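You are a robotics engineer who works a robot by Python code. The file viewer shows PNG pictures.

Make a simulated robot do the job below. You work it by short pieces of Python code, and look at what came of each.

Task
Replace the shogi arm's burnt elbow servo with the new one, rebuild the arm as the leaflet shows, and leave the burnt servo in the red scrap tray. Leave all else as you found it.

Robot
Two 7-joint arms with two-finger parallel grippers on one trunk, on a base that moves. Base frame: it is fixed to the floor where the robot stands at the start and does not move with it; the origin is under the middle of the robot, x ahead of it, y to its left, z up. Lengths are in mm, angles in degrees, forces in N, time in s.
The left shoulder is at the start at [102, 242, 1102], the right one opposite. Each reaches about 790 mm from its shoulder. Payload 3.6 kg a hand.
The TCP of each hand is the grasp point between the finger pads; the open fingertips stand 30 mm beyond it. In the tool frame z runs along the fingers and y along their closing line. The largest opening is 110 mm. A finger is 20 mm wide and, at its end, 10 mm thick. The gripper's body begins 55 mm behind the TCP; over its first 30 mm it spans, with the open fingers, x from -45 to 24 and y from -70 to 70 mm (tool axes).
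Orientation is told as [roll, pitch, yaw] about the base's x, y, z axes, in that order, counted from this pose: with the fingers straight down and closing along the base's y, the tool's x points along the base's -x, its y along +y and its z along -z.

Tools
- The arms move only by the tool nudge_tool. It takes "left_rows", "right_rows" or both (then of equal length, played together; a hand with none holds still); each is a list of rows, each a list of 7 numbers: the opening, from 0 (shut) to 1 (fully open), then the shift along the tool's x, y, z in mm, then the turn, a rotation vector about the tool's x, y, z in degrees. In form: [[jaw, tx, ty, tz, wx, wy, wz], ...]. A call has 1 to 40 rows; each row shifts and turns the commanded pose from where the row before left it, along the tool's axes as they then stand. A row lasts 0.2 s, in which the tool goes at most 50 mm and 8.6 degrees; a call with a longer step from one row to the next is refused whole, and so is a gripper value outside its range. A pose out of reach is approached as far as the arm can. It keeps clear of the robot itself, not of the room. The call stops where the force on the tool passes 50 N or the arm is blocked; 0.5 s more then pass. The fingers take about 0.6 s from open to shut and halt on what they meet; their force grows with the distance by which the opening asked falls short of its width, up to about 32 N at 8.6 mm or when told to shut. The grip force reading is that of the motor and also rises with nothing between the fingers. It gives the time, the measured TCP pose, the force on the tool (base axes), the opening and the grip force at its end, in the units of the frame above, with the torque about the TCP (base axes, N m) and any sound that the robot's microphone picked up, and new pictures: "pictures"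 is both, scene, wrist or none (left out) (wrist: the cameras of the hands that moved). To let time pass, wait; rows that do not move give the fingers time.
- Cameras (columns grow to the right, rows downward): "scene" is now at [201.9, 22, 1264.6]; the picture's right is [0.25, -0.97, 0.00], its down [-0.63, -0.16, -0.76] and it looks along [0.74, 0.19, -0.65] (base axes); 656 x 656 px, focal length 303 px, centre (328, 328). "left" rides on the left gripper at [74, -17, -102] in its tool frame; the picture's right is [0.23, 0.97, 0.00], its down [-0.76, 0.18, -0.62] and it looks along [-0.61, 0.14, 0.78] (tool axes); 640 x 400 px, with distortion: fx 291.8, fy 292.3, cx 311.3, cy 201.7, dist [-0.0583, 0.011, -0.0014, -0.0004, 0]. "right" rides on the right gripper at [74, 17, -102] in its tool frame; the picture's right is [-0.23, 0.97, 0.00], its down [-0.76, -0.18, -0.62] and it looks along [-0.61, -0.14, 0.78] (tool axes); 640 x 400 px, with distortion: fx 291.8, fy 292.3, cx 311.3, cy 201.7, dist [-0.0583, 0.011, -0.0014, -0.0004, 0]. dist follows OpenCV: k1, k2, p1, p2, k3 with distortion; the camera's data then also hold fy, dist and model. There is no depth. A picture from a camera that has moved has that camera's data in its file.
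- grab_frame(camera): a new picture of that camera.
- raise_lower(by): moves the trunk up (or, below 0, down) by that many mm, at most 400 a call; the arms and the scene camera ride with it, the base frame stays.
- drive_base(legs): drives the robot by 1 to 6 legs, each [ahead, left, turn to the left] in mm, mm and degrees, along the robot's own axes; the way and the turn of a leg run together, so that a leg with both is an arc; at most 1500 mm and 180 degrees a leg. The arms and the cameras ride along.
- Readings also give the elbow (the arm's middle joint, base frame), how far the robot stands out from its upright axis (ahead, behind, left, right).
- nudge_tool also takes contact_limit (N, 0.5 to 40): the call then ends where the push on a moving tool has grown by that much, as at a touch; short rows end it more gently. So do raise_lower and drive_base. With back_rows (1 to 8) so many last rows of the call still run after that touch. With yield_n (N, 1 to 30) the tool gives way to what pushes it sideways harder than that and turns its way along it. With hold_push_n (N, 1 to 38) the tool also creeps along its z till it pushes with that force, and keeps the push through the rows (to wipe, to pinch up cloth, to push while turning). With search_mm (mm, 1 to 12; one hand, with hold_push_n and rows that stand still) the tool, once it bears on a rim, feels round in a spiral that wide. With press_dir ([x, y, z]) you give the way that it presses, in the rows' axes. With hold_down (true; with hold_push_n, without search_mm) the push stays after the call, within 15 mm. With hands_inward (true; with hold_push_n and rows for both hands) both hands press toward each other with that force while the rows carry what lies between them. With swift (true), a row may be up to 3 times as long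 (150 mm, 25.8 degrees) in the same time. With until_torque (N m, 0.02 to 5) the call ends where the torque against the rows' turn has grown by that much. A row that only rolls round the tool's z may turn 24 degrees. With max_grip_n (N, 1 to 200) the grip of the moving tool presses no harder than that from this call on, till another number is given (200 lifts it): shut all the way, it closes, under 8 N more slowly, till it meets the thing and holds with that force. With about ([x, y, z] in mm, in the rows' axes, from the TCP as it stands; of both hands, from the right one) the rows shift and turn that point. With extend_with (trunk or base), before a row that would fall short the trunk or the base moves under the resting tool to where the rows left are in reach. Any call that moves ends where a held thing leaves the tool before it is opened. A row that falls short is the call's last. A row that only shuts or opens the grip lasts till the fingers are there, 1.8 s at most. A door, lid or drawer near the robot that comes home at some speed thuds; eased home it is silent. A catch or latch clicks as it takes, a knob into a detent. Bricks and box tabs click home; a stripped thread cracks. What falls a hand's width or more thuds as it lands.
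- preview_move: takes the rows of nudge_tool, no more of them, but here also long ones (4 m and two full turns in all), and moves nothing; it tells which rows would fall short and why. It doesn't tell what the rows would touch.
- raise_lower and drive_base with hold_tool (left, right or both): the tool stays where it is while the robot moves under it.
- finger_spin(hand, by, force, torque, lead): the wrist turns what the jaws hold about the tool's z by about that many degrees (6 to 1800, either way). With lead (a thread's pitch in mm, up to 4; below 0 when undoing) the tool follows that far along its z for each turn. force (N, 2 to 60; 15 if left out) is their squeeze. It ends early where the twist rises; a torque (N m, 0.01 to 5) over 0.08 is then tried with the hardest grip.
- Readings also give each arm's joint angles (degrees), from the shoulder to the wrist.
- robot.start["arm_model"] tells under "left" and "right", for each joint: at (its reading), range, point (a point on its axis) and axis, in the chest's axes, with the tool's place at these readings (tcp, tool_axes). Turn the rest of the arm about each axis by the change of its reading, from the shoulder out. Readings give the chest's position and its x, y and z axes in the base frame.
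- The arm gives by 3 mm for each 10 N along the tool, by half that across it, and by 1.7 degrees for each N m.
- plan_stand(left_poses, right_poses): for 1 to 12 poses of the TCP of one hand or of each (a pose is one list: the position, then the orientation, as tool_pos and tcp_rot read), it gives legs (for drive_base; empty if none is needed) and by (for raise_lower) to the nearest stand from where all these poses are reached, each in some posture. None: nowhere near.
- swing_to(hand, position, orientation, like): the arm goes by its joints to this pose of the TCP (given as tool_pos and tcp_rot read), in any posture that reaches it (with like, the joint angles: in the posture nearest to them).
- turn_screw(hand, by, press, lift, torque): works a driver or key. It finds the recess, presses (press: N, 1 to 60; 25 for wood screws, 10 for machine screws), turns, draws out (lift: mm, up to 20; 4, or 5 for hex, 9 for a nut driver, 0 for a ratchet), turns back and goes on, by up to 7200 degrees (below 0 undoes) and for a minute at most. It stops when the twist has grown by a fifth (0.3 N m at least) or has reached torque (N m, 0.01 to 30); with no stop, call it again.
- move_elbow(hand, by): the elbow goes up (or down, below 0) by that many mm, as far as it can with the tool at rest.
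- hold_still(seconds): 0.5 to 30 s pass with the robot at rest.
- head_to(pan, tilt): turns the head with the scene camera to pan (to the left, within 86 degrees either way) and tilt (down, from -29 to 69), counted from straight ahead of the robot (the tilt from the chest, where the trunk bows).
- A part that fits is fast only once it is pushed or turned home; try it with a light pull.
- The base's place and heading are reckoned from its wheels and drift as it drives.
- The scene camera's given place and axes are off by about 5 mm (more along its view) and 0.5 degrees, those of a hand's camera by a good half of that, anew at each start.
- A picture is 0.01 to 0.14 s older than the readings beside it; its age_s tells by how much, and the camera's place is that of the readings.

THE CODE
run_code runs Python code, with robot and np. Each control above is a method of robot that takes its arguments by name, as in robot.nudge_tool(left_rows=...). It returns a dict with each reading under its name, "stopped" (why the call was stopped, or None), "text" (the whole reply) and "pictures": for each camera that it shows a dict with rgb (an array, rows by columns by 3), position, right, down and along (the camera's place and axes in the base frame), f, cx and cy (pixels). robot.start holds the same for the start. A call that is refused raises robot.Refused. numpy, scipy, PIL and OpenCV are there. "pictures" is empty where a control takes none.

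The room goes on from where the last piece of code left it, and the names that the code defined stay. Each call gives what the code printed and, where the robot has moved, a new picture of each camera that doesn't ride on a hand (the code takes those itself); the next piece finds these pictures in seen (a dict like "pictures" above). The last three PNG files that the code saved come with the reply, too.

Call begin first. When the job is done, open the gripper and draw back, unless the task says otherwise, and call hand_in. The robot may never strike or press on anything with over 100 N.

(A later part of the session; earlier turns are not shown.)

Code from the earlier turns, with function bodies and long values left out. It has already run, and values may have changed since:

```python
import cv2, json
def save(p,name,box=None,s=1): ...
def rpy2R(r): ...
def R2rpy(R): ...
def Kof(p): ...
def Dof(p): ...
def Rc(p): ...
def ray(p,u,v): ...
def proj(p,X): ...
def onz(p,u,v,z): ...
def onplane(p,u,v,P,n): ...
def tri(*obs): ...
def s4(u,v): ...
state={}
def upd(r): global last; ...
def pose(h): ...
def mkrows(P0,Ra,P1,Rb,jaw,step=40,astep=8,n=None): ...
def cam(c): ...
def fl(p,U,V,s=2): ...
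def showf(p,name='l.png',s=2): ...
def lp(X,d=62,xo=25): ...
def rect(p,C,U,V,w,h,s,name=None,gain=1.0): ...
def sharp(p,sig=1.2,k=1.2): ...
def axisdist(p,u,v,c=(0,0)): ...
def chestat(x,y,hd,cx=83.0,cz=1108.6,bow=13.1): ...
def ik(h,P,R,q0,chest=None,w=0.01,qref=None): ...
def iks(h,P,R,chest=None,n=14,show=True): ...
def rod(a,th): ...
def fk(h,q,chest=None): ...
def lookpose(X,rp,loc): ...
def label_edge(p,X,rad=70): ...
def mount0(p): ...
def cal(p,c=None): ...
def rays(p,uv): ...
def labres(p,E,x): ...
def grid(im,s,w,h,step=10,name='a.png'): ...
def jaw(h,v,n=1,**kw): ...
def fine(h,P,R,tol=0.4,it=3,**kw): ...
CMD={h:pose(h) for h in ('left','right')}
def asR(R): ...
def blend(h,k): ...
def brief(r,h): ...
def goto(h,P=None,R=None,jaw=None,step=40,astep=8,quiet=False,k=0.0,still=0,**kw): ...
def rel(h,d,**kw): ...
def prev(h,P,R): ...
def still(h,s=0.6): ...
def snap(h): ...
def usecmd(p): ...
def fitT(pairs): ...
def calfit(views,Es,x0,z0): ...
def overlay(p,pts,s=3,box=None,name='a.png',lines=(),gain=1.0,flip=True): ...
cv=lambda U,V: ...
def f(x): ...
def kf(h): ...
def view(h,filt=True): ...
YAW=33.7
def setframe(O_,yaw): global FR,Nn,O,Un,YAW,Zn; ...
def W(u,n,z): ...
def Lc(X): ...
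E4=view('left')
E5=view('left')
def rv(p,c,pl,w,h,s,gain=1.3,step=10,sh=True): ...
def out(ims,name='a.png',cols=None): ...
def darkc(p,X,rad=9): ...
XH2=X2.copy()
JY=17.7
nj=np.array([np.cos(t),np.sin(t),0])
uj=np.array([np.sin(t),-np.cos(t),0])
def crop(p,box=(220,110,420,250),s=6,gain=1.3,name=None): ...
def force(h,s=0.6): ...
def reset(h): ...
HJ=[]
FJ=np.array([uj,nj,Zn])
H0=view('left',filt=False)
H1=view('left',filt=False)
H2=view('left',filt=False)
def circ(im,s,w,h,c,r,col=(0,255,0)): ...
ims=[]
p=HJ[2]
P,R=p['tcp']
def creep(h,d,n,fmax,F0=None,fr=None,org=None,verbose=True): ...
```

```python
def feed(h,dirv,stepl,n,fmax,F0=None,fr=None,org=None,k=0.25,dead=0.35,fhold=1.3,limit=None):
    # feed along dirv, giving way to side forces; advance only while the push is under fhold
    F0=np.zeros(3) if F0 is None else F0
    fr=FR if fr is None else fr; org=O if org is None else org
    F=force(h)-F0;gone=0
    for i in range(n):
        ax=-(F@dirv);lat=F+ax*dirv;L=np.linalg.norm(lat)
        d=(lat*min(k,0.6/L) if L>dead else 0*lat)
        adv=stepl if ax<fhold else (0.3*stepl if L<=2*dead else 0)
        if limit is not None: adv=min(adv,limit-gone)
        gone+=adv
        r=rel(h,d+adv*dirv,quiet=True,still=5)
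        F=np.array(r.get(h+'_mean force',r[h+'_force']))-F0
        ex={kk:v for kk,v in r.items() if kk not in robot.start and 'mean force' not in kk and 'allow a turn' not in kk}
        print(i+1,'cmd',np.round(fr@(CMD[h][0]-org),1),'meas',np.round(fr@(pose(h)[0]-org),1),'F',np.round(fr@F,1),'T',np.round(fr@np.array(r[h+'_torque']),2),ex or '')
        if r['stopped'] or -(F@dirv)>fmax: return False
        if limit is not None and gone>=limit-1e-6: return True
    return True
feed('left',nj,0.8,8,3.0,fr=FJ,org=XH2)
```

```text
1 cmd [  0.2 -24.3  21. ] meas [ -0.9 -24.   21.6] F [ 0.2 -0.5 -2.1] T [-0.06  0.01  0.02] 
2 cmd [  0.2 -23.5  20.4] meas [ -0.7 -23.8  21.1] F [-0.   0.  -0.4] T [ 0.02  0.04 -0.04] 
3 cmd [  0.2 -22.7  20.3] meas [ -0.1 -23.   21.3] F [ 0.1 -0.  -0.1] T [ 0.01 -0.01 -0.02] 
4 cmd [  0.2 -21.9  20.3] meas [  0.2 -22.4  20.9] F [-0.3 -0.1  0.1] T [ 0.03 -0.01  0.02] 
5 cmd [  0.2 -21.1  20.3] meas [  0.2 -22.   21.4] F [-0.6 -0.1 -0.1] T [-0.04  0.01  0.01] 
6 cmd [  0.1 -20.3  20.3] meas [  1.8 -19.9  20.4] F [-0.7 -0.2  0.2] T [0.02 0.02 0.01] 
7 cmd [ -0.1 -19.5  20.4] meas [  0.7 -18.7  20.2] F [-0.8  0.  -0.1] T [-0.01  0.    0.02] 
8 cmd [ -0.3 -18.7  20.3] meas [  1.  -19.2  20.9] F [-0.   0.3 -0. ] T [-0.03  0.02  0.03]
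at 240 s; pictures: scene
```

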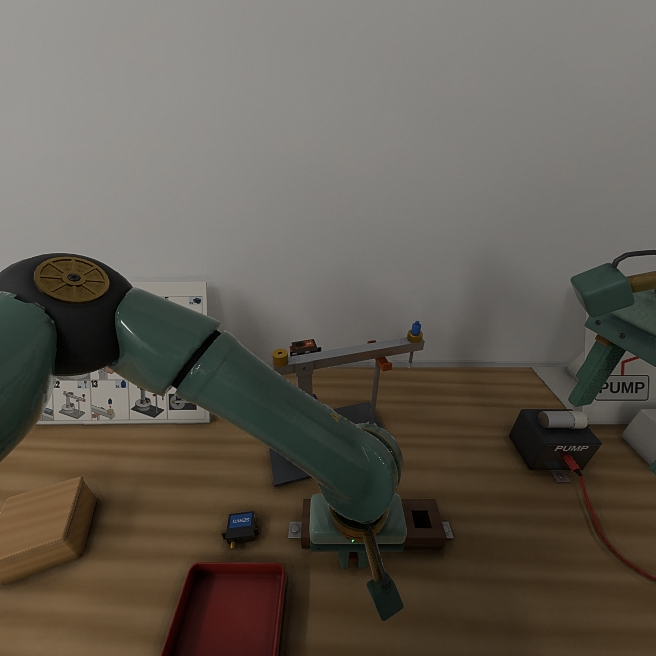

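```python
feed('left',nj,1.0,9,2.0,fr=FJ,org=XH2,limit=6.4)
PARK=CMD['left'];PK0=view('left',filt=False)
jaw('left',0.3);still('left')
PK1=view('left',filt=False)
rel('left',[0,0,60],step=10);PK2=view('left')
out([crop(p,(250,110,390,250),3,1.6) for p in (PK0,PK1,PK2)])
print(FJ@(PARK[0]-XH2))
```

```text
1 cmd [ -0.2 -17.7  20.4] meas [ -0.2 -17.6  21. ] F [0.3 0.2 0.1] T [-0.01  0.    0.  ] 
2 cmd [ -0.2 -16.7  20.4] meas [  0.2 -17.6  20.9] F [-0.1 -0.4  0.3] T [-0.01  0.01  0.  ] 
3 cmd [ -0.2 -15.7  20.4] meas [  1.1 -15.5  21.2] F [-0.  -0.   0.2] T [ 0.03 -0.03 -0.01] 
4 cmd [ -0.2 -14.7  20.4] meas [  0.9 -15.7  21.4] F [-0.1  0.2  0.2] T [-0.05  0.03 -0.01] 
5 cmd [ -0.2 -13.7  20.4] meas [  1.1 -15.2  20.9] F [ 0.1  0.1 -0. ] T [ 0.01 -0.   -0.01] 
6 cmd [ -0.2 -12.7  20.4] meas [  0.  -13.7  21.6] F [-0.1  0.1 -0.1] T [0.06 0.04 0.02] 
7 cmd [ -0.2 -12.3  20.4] meas [  0.1 -13.8  21.6] F [-0.2 -0.1 -0.1] T [-0.03  0.03 -0.01] 
t 250.5 left pos [619.2, 122.8, 803.1] rot [-0.1, -0.2, 17.9] dev [ 0.1 -0.9 -0.7] F [0.09, 0.05, -0.14] T [-0.04, -0.01, -0.02] gap 32.8 gf 0.1 
t 251.1 left pos [619.1, 122.7, 803.1] rot [-0.1, -0.2, 17.9] dev [ 0.  -1.  -0.7] F [-0.06, 0.31, -0.15] T [0.01, -0.02, -0.03] gap 32.8 gf 0.0 
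t 253.3 left pos [618.2, 122.8, 864.3] rot [-0.1, -0.2, 17.8] dev [-0.9 -0.9  0.5] F [-0.1, -0.4, -0.1] T [-0.03, 0.01, 0.01] gap 32.8 gf 0.1 
[ -0.19 -12.3   20.36]
at 254 s; pictures: scene, a.png
```

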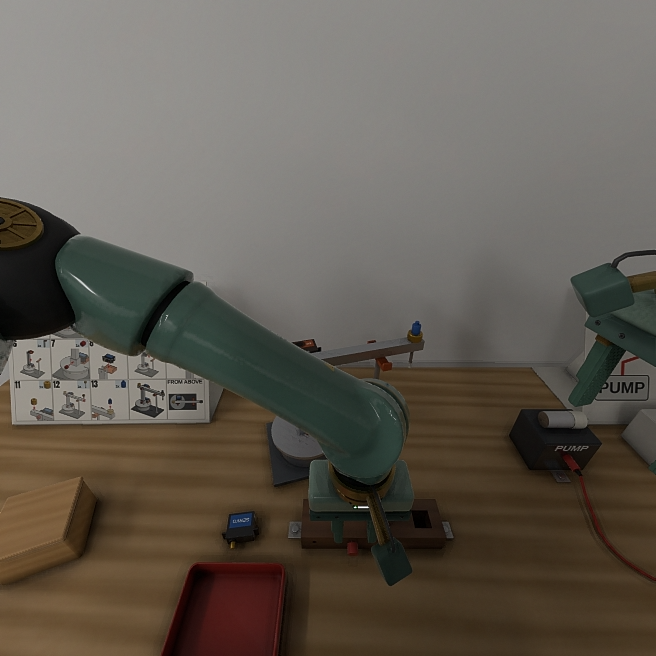

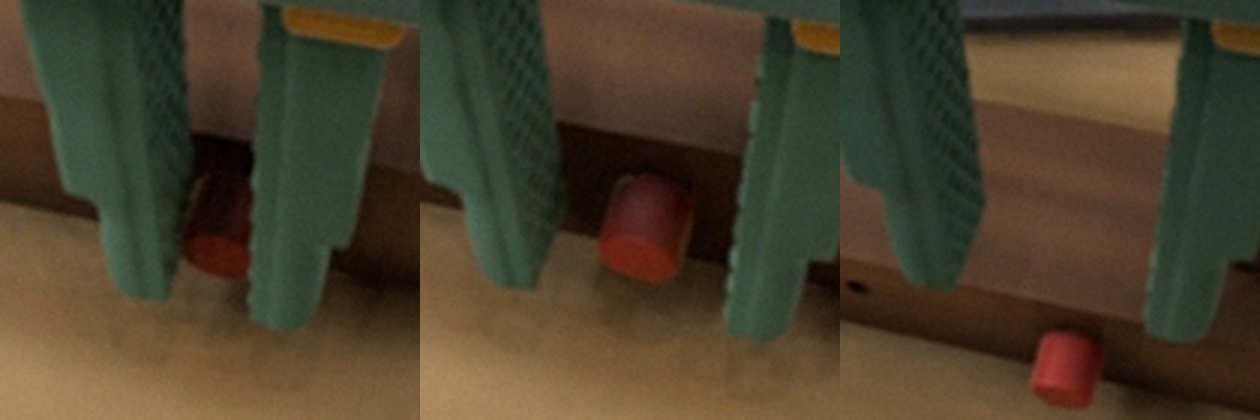

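```python
goto('left',[610,190,1000],[0,0,25],jaw=0.8,quiet=True);view('left')
goto('left',W(0,-75,35),[0,-50,YAW]);Q0=view('left');Q0pose=CMD['left']
goto('left',W(-15,-40,60),[0,-10,YAW]);Q1=view('left');Q1pose=CMD['left']
out([rv(Q0,(0,-14.2,0),'uz',50,40,14,gain=1.9,step=5),rv(Q1,(0,-14.2,0),'uz',50,40,14,gain=1.9,step=5)])
goto('left',[620,400,1060],[0,-10,0],quiet=True)
reset('right');CMD['right']=pose('right')
goto('right',[720,-20,1080],[0,0,-150],quiet=True);view('right')
prev('right',W(110,-60,100),[0,0,YAW+90])
print(state['right_joint angles'])
```

```text
t 257.7 left pos [716.3, 213.8, 1006.7] rot [-0.1, -50.1, 33.4] dev [ 0.5 -0.1  0.2] F [0.3, 0.0, -0.5] T [0.02, -0.04, 0.0] gap 88.2 gf 0.1 
t 259.9 left pos [737.0, 244.3, 1033.0] rot [-0.1, -9.8, 33.0] dev [ 0.2 -1.4  1.5] F [0.0, -0.9, 0.2] T [0.0, -0.01, 0.02] gap 88.2 gf 0.0 
every row is in reach
[123.3, 42.3, -85.7, 105.8, -117.2, 130.0, 3.7]
at 265 s; pictures: scene, a.png
```

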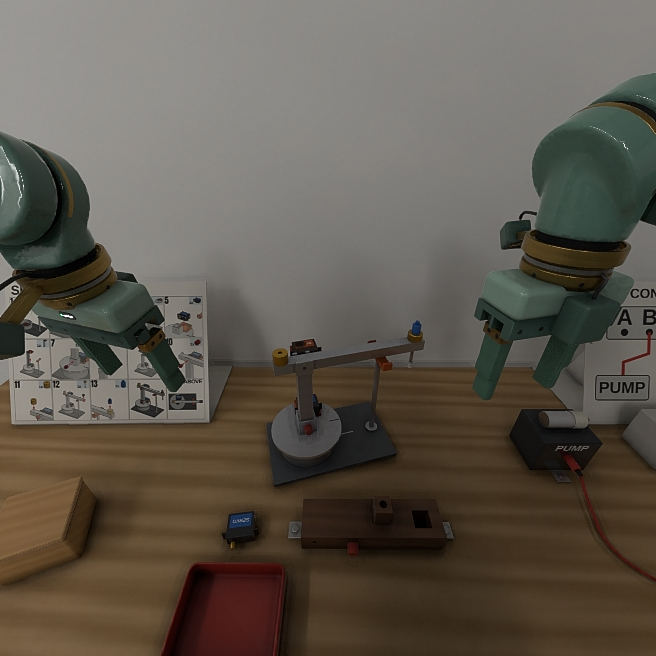

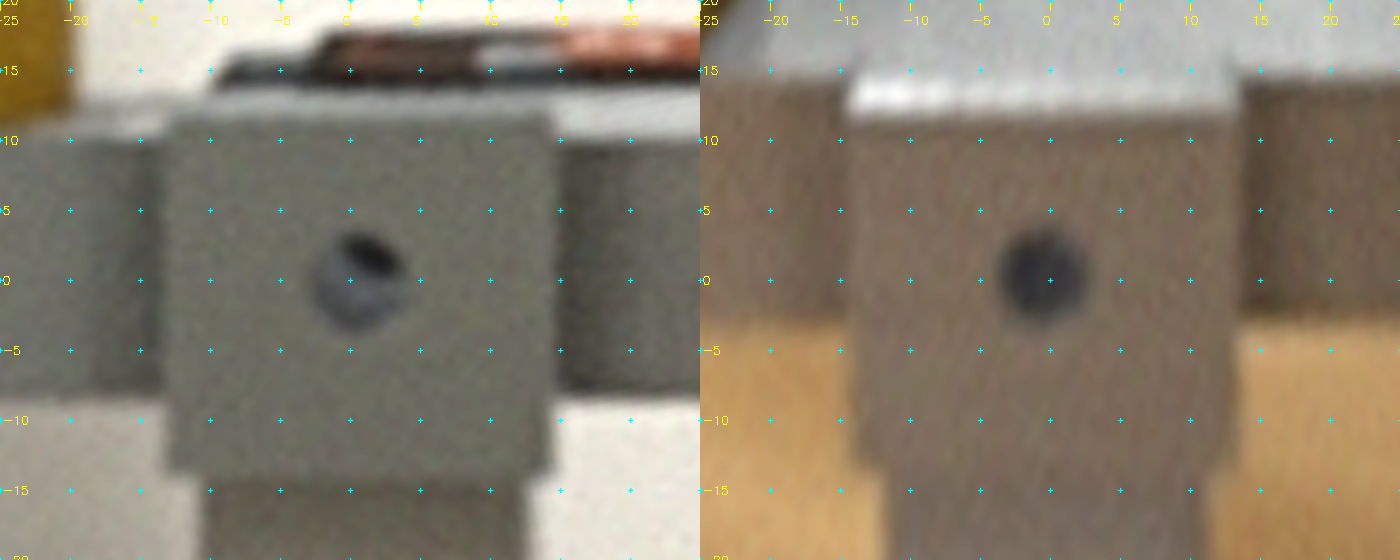

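```python
goto('right',W(110,-60,100),[0,0,YAW+90],jaw=0.5,quiet=True);view('right')
goto('right',W(75,0,100),[0,0,YAW+90]);F0_=view('right')
goto('right',W(75,0,60),step=15);F1=view('right');showf(F1,'b.png')
out([rv(F0_,(70,0,10),'un',240,50,5.5),rv(F1,(70,0,10),'un',240,50,5.5)],'a.png',1)
print(state['right_joint angles'])
```

```text
t 269.4 right pos [819.3, 191.7, 1071.5] rot [0.1, -0.2, 123.1] dev [-0.3 -0.6  0. ] F [0.7, 0.4, 0.1] T [-0.01, -0.02, -0.02] gap 55.2 gf 0.0 
t 270.9 right pos [821.6, 191.1, 1030.6] rot [0.0, -0.2, 123.2] dev [ 2.  -1.2 -0.9] F [-0.3, 0.3, 0.4] T [-0.02, -0.03, 0.02] gap 55.2 gf 0.2 
[113.0, -3.8, -83.7, 41.0, -132.0, 126.3, 72.7]
at 272 s; pictures: scene, b.png, a.png
```

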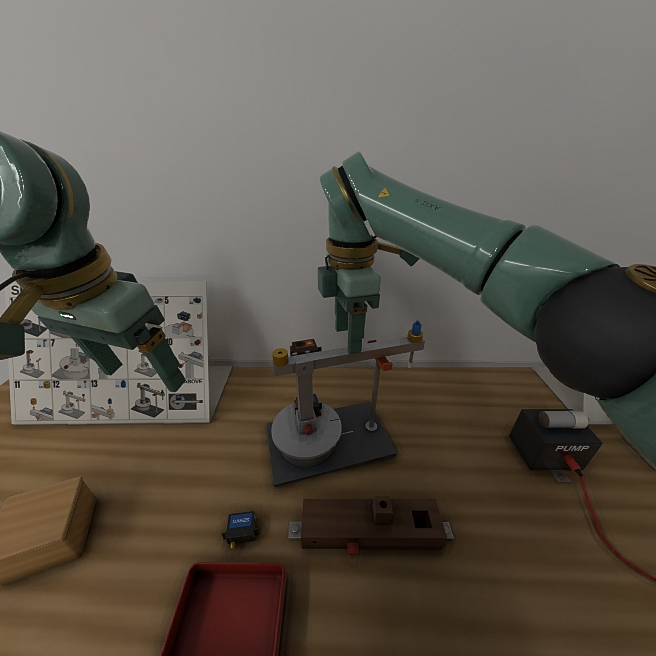

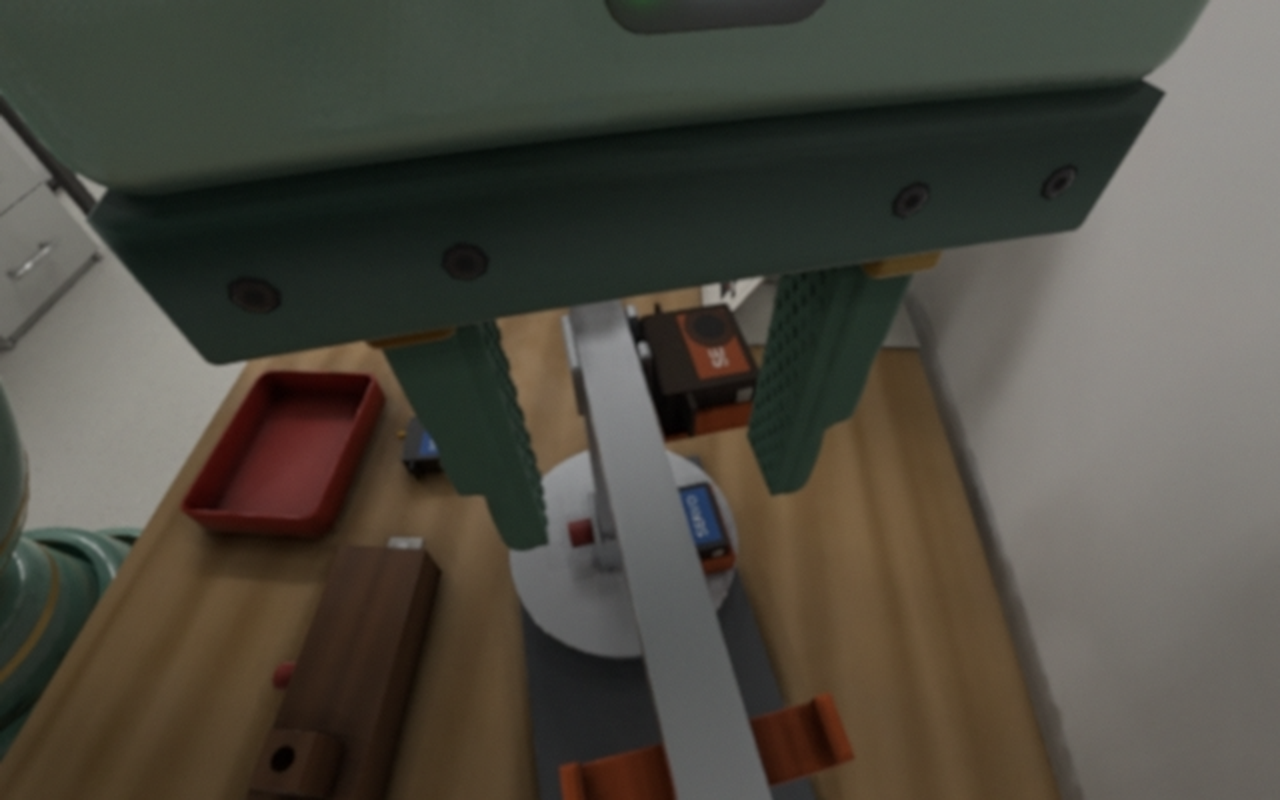

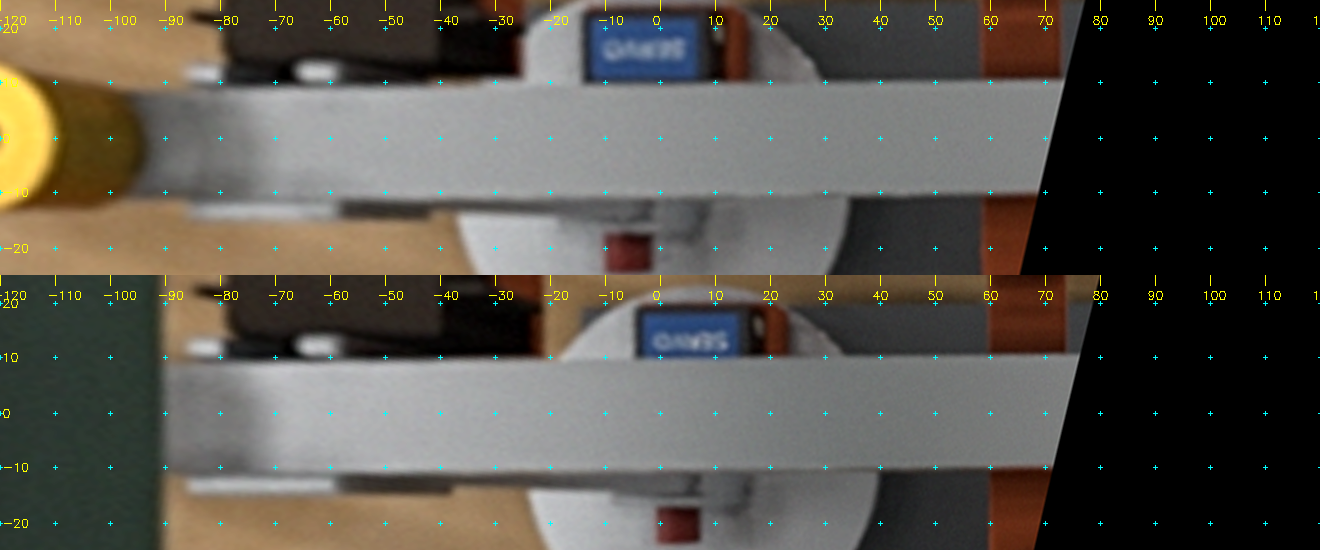

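```python
goto('right',W(75,-0.15,12),[0,0,123.6],jaw=0.3,step=8);F2=view('right')
FR0=force('right',1.5);TR0=np.array(state['right_torque']);print(FR0,TR0)
jaw('right',0.0,max_grip_n=7);still('right',1.0)
print(FR@(force('right',1.0)-FR0))
F3=view('right',filt=False)
out([crop(p,(230,90,430,260),3,1.4) for p in (F2,F3)])
```

```text
t 273.1 right pos [819.6, 191.6, 984.0] rot [0.1, -0.3, 123.2] dev [ 0.1 -0.6  0.5] F [-0.4, 1.2, 0.0] T [0.01, 0.03, -0.04] gap 33.1 gf 0.1 
[-0.02 -0.1   0.01] [0.01 0.02 0.01]
t 276.3 right pos [819.4, 192.1, 984.4] rot [-0.1, -0.2, 123.5] dev [-0.1 -0.   0.7] F [-0.12, 0.18, 0.48] T [-0.03, 0.0, -0.06] gap 19.8 gf 5.1 
t 277.3 right pos [819.4, 192.1, 984.4] rot [-0.1, -0.2, 123.4] dev [-0.1 -0.   0.7] F [-0.68, -0.26, 1.72] T [-0.03, 0.04, -0.03] gap 20.1 gf 5.5 
[-0.64 -0.28  1.54]
at 279 s; pictures: scene, a.png
```

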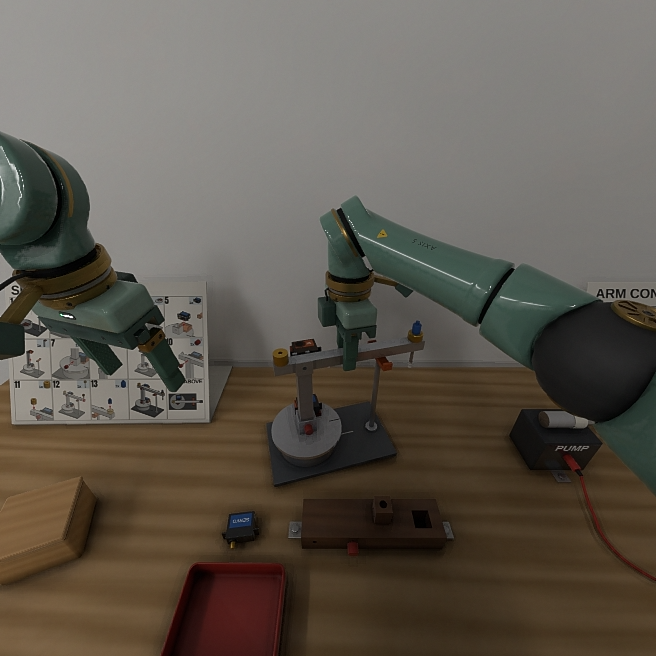

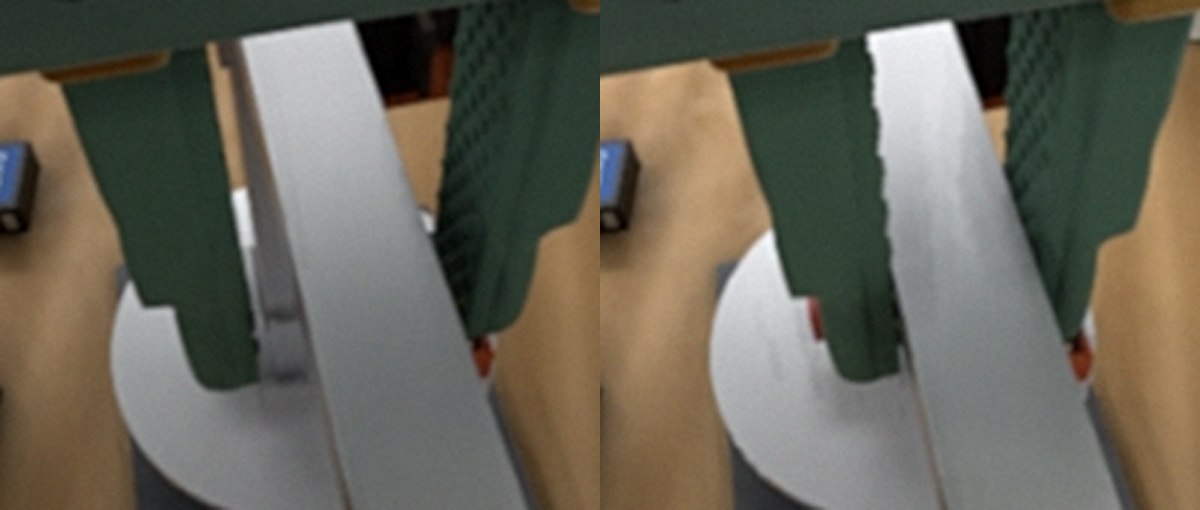

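```python
jaw('right',0.0,max_grip_n=40);still('right',1.0)
goto('left',W(-30,-115,35),[0,-50,YAW],jaw=1.0);Q2=view('left');Q2pose=CMD['left']
print(FR@(force('right',1.0)-FR0))
FOREPOSE=CMD['right'];F4=view('right',filt=False)
creep('right',0.6*Zn,7,5,F0=FR0)
Q3=view('left',filt=False)
out([rv(p,(80,-10,0),'uz',280,90,5,gain=1.5) for p in (Q2,Q3)],'a.png',1)
```

```text
t 279.6 right pos [819.3, 192.0, 984.4] rot [0.0, -0.2, 123.4] dev [-0.2 -0.1  0.7] F [0.39, 0.1, 0.71] T [0.0, -0.03, -0.01] gap 19.9 gf 31.3 
t 280.6 right pos [819.2, 192.1, 984.4] rot [0.0, -0.2, 123.4] dev [-0.3 -0.   0.7] F [0.38, 0.26, -0.02] T [-0.01, 0.01, -0.01] gap 19.9 gf 31.7 
t 282.6 left pos [665.2, 216.9, 1006.1] rot [0.0, -50.2, 33.5] dev [-0.7 -0.2 -0.4] F [-0.4, -0.1, 0.1] T [-0.03, -0.03, -0.03] gap 110.0 gf 0.2 
[-0.79 -0.21  1.63]
1 cmd [75.1 -0.2 12.8] meas [74.   0.  12.5] F [-0.4  0.3  0.1] T [ 0.01 -0.01  0.03] gap 19.9 
2 cmd [75.1 -0.2 13.4] meas [74.7 -0.9 14. ] F [-0.2  0.2 -1.4] T [-0.03  0.02 -0.02] gap 19.9 
3 cmd [75.1 -0.2 14. ] meas [74.8  1.3 15. ] F [-0.1  0.  -1.4] T [-0.04  0.04  0.01] gap 19.9 
4 cmd [75.1 -0.2 14.6] meas [74.7  1.2 15.5] F [ 0.2 -0.1 -2. ] T [ 0.    0.06 -0.02] gap 19.9 
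5 cmd [75.1 -0.2 15.2] meas [75.1 -0.2 15.5] F [-0.1  0.2 -2.1] T [-0.06  0.03  0.03] gap 19.9 
6 cmd [75.1 -0.2 15.8] meas [75.8  0.6 16.2] F [ 0.1  0.2 -2.2] T [ 0.01 -0.01  0.01] gap 19.9 
7 cmd [75.1 -0.2 16.4] meas [75.7  0.6 16.1] F [-0.4 -0.1 -2. ] T [-0.    0.05 -0.03] gap 19.9
at 294 s; pictures: scene, a.png
```

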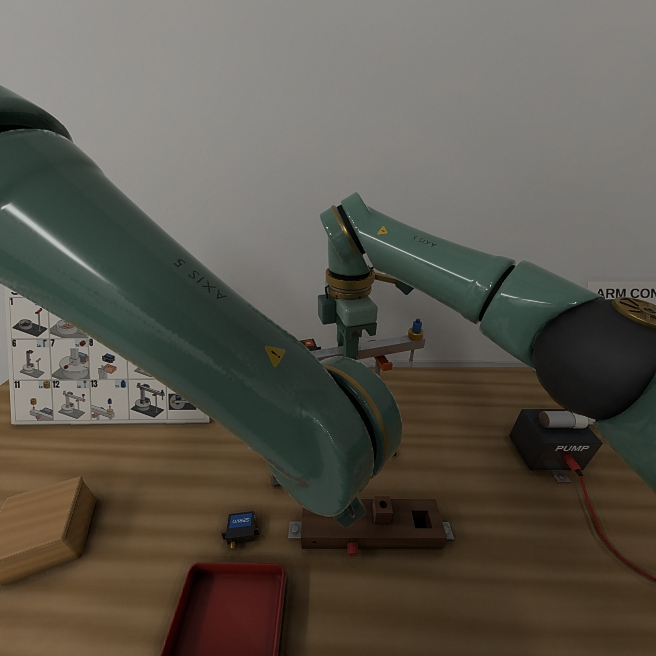

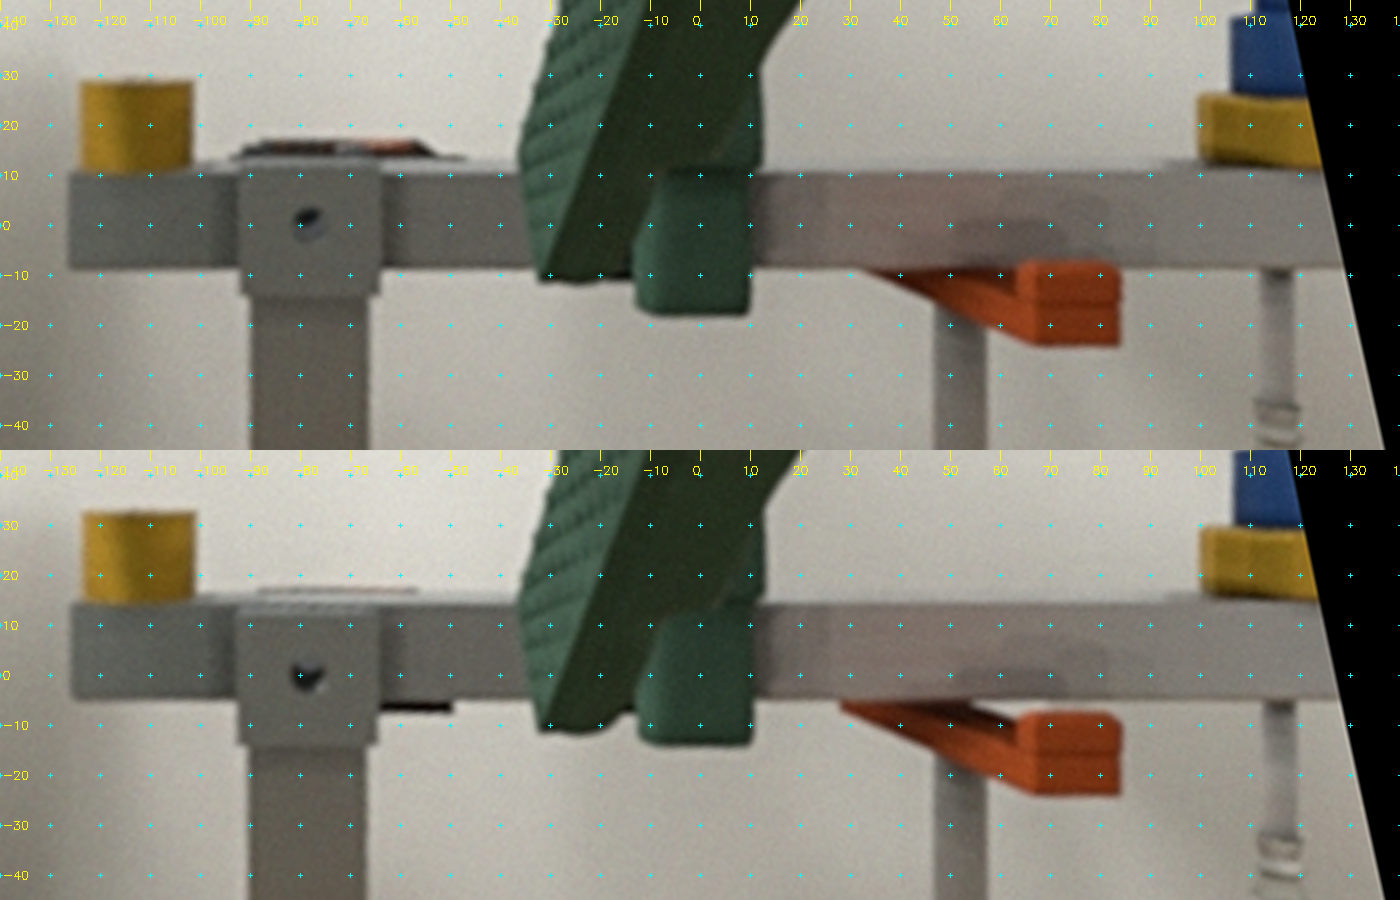

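```python
FW=FR0+np.array([0,0,-2.1])
ok=creep('right',2.0*Zn,6,2,F0=FW)
Q4=view('left',filt=False)
if ok: ok=creep('right',4.0*Zn,5,2,F0=FW)
Q5=view('left',filt=False)
out([rv(p,(80,-10,15),'uz',280,100,5,gain=1.5) for p in (Q4,Q5)],'a.png',1)
```

```text
1 cmd [75.1 -0.2 18.4] meas [74.9 -0.8 18.1] F [ 0.1  0.2 -0.1] T [ 0.01  0.05 -0.02] gap 19.9 
2 cmd [75.1 -0.2 20.4] meas [75.1 -0.6 19.5] F [-0.1 -0.  -0.4] T [0.01 0.03 0.02] gap 19.9 
3 cmd [75.1 -0.2 22.4] meas [75.   0.1 22.4] F [-0.1  0.2  0. ] T [-0.    0.05  0.01] gap 19.9 
4 cmd [75.1 -0.2 24.4] meas [74.   1.  24.3] F [0.2 0.  0.2] T [-0.01  0.08 -0.02] gap 19.9 
5 cmd [75.1 -0.2 26.4] meas [74.4 -0.1 26.8] F [-0.1  0.1  0.1] T [-0.01  0.02  0.02] gap 19.9 
6 cmd [75.1 -0.2 28.4] meas [76.4  0.8 29. ] F [ 0.   0.3 -0.1] T [0.03 0.04 0.01] gap 19.9 
1 cmd [75.1 -0.2 32.4] meas [74.9 -0.1 33. ] F [-0.   0.1  0.1] T [-0.    0.05 -0.01] gap 19.9 
2 cmd [75.1 -0.2 36.4] meas [75.  -0.9 37.1] F [-0.3 -0.1 -0.2] T [0.02 0.03 0.01] gap 19.9 
3 cmd [75.1 -0.2 40.4] meas [75.4 -0.2 41.2] F [-0.1  0.   0. ] T [ 0.04  0.06 -0.05] gap 19.9 
4 cmd [75.1 -0.2 44.4] meas [74.  -1.8 45.6] F [-0.2  0.  -0.2] T [0.02 0.03 0.  ] gap 19.9 
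5 cmd [75.1 -0.2 48.4] meas [75.6 -0.4 50.2] F [ 0.1  0.  -0.1] T [-0.01  0.03  0.01] gap 19.9
at 307 s; pictures: scene, a.png
```

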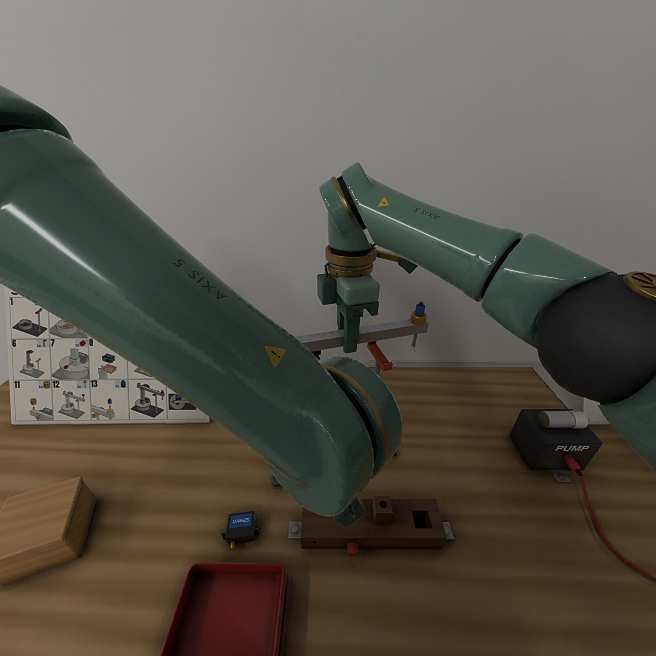

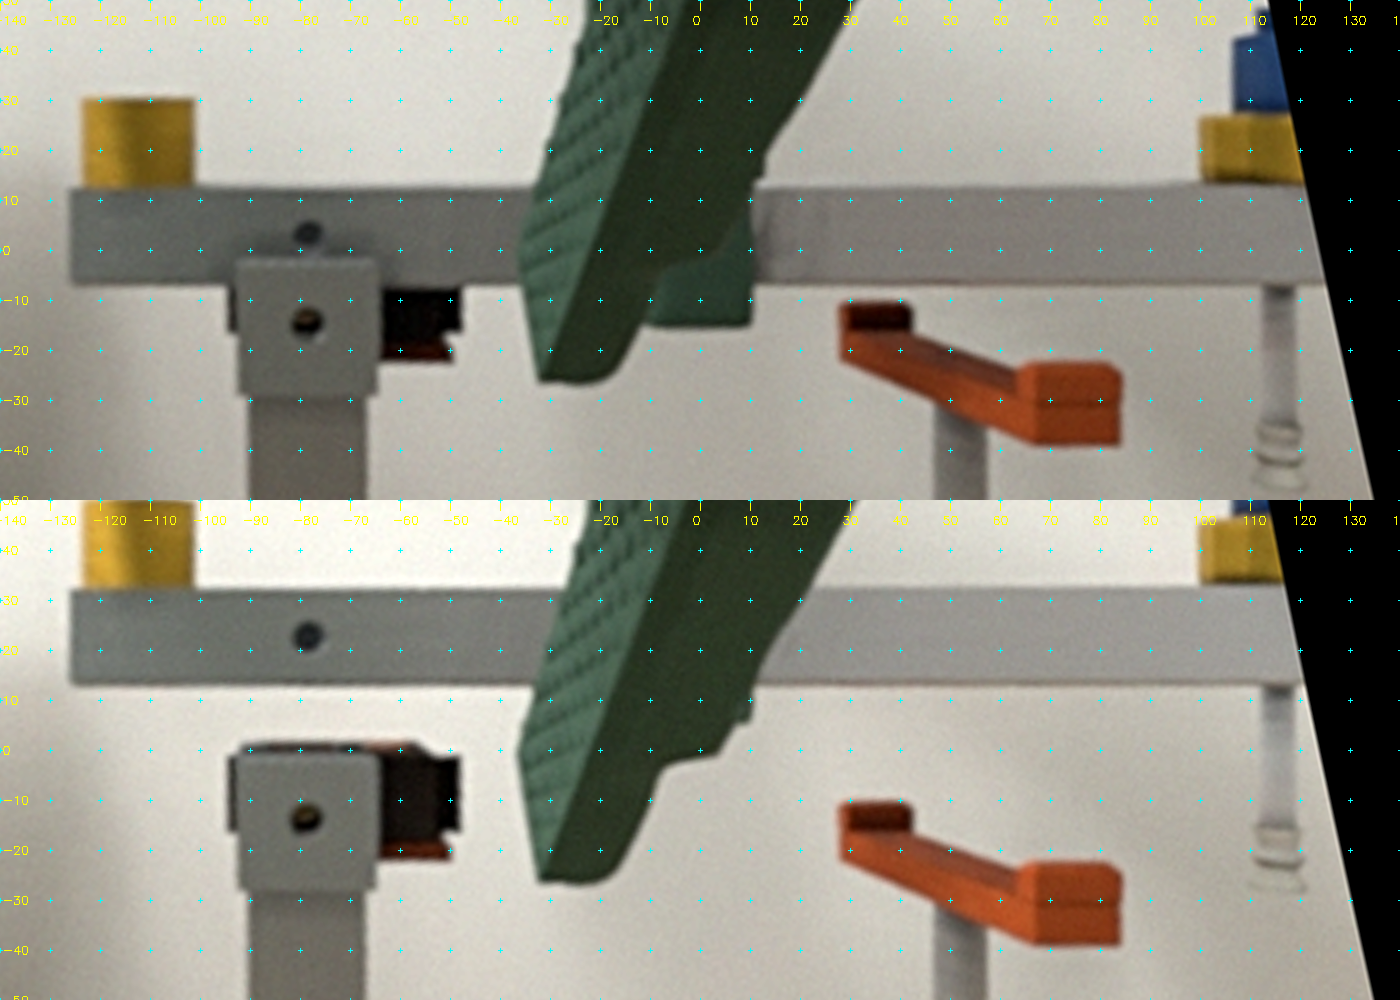

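```python
HOVER=CMD['right']
rel('right',25*Zn,step=8,quiet=True)
prev('right',CMD['right'][0]+200*Un-60*Nn,CMD['right'][1])
rel('right',200*Un-60*Nn,step=12)
goto('left',W(0,-70,70),[0,-20,YAW],quiet=True)
goto('left',W(11,20,75),[0,0,YAW],jaw=0.55,quiet=True);C0=view('left')
prev('left',W(11,37.5,32),[0,0,YAW])
goto('left',W(11,37.5,55),[0,0,YAW],step=10);C1=view('left');showf(C1,'b.png')
out([rv(p,(10,20,10),'un',80,90,8,step=5) for p in (C0,C1)],'a.png')
print(state['left_joint angles'])
```

```text
every row is in reach
t 312.6 right pos [878.3, -8.6, 1043.2] rot [0.0, -0.2, 123.5] dev [-0.7 -0.6 -1.7] F [0.5, -0.4, -1.5] T [0.01, 0.03, -0.02] gap 19.9 gf 31.9 
every row is in reach
t 316.7 left pos [815.4, 266.8, 1026.4] rot [-0.3, -0.1, 33.2] dev [-0.5  0.4 -0.1] F [-0.6, -1.2, 0.1] T [0.02, -0.01, -0.01] gap 60.7 gf 0.2 
[120.5, 3.6, -103.6, 46.1, 148.6, -113.9, 96.9]
at 317 s; pictures: scene, b.png, a.png
```

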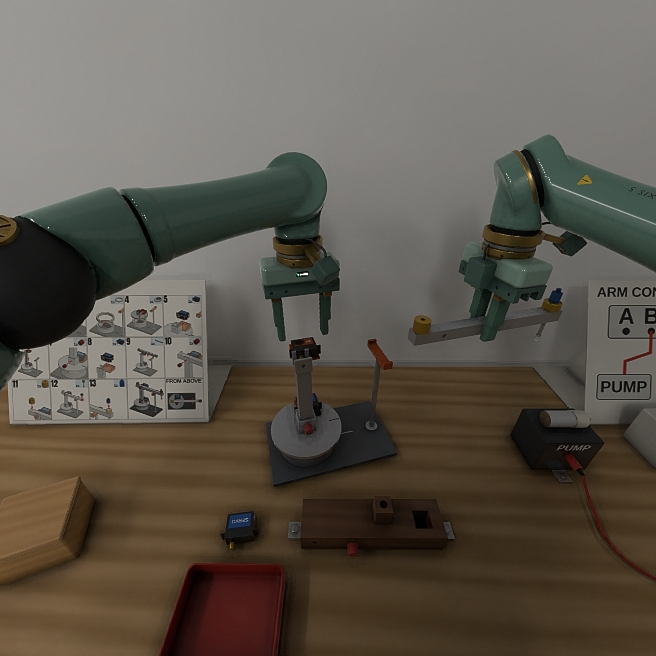

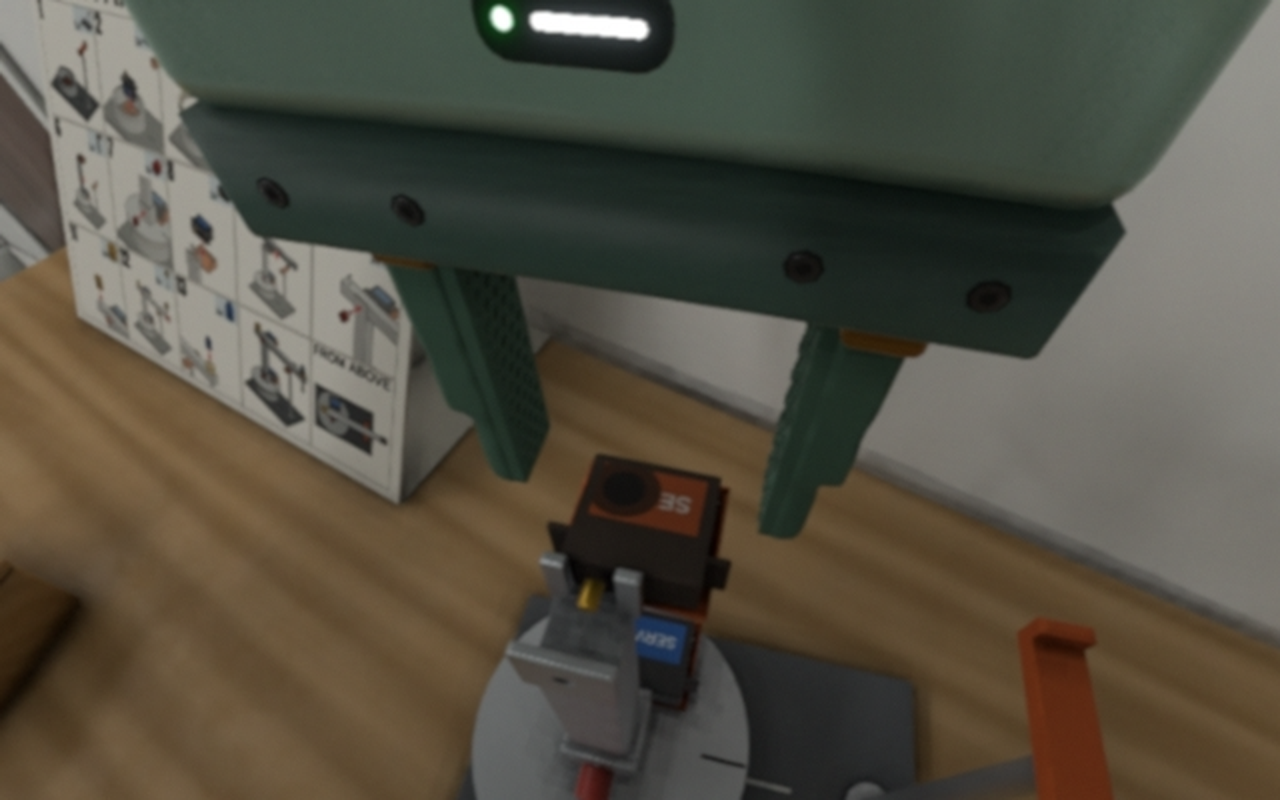

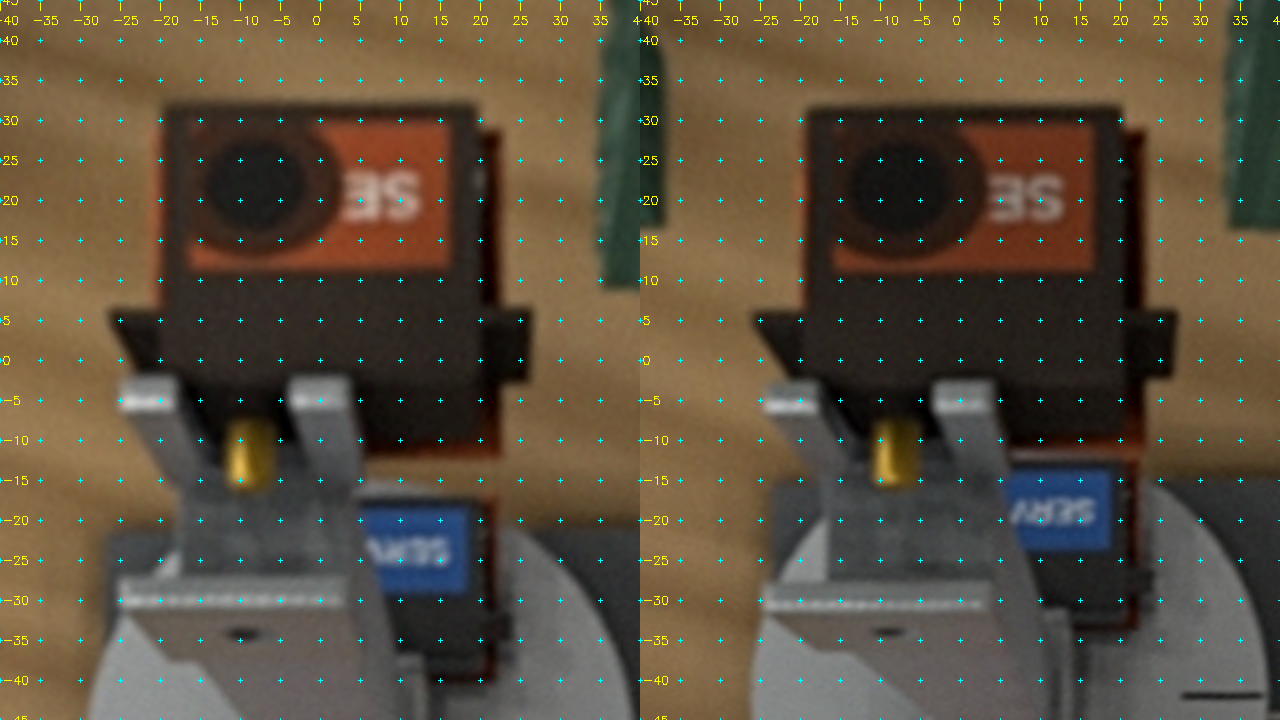

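```python
goto('left',W(11,10,80),[0,0,YAW],jaw=1.0,quiet=True)
goto('left',E4['tcp'][0],E4['tcp'][1],quiet=True);C2=view('left')
goto('left',W(-40,15,80),[0,-30,YAW-90],quiet=True)
goto('left',E5['tcp'][0],E5['tcp'][1],quiet=True);C3=view('left')
out([rv(p,(10,20,10),'un',80,90,7,step=5) for p in (E4,C2)],'a.png')
out([rv(p,(-12,20,-80),'nz',110,230,5,gain=1.6) for p in (E5,C3)],'b.png')
out([rv(p,(0,-14,-40),'uz',60,130,6,gain=1.6,step=5) for p in (Q2,Q3,Q4,Q5)],'c.png')
```

```text
at 324 s; pictures: scene, a.png, b.png, c.png
```

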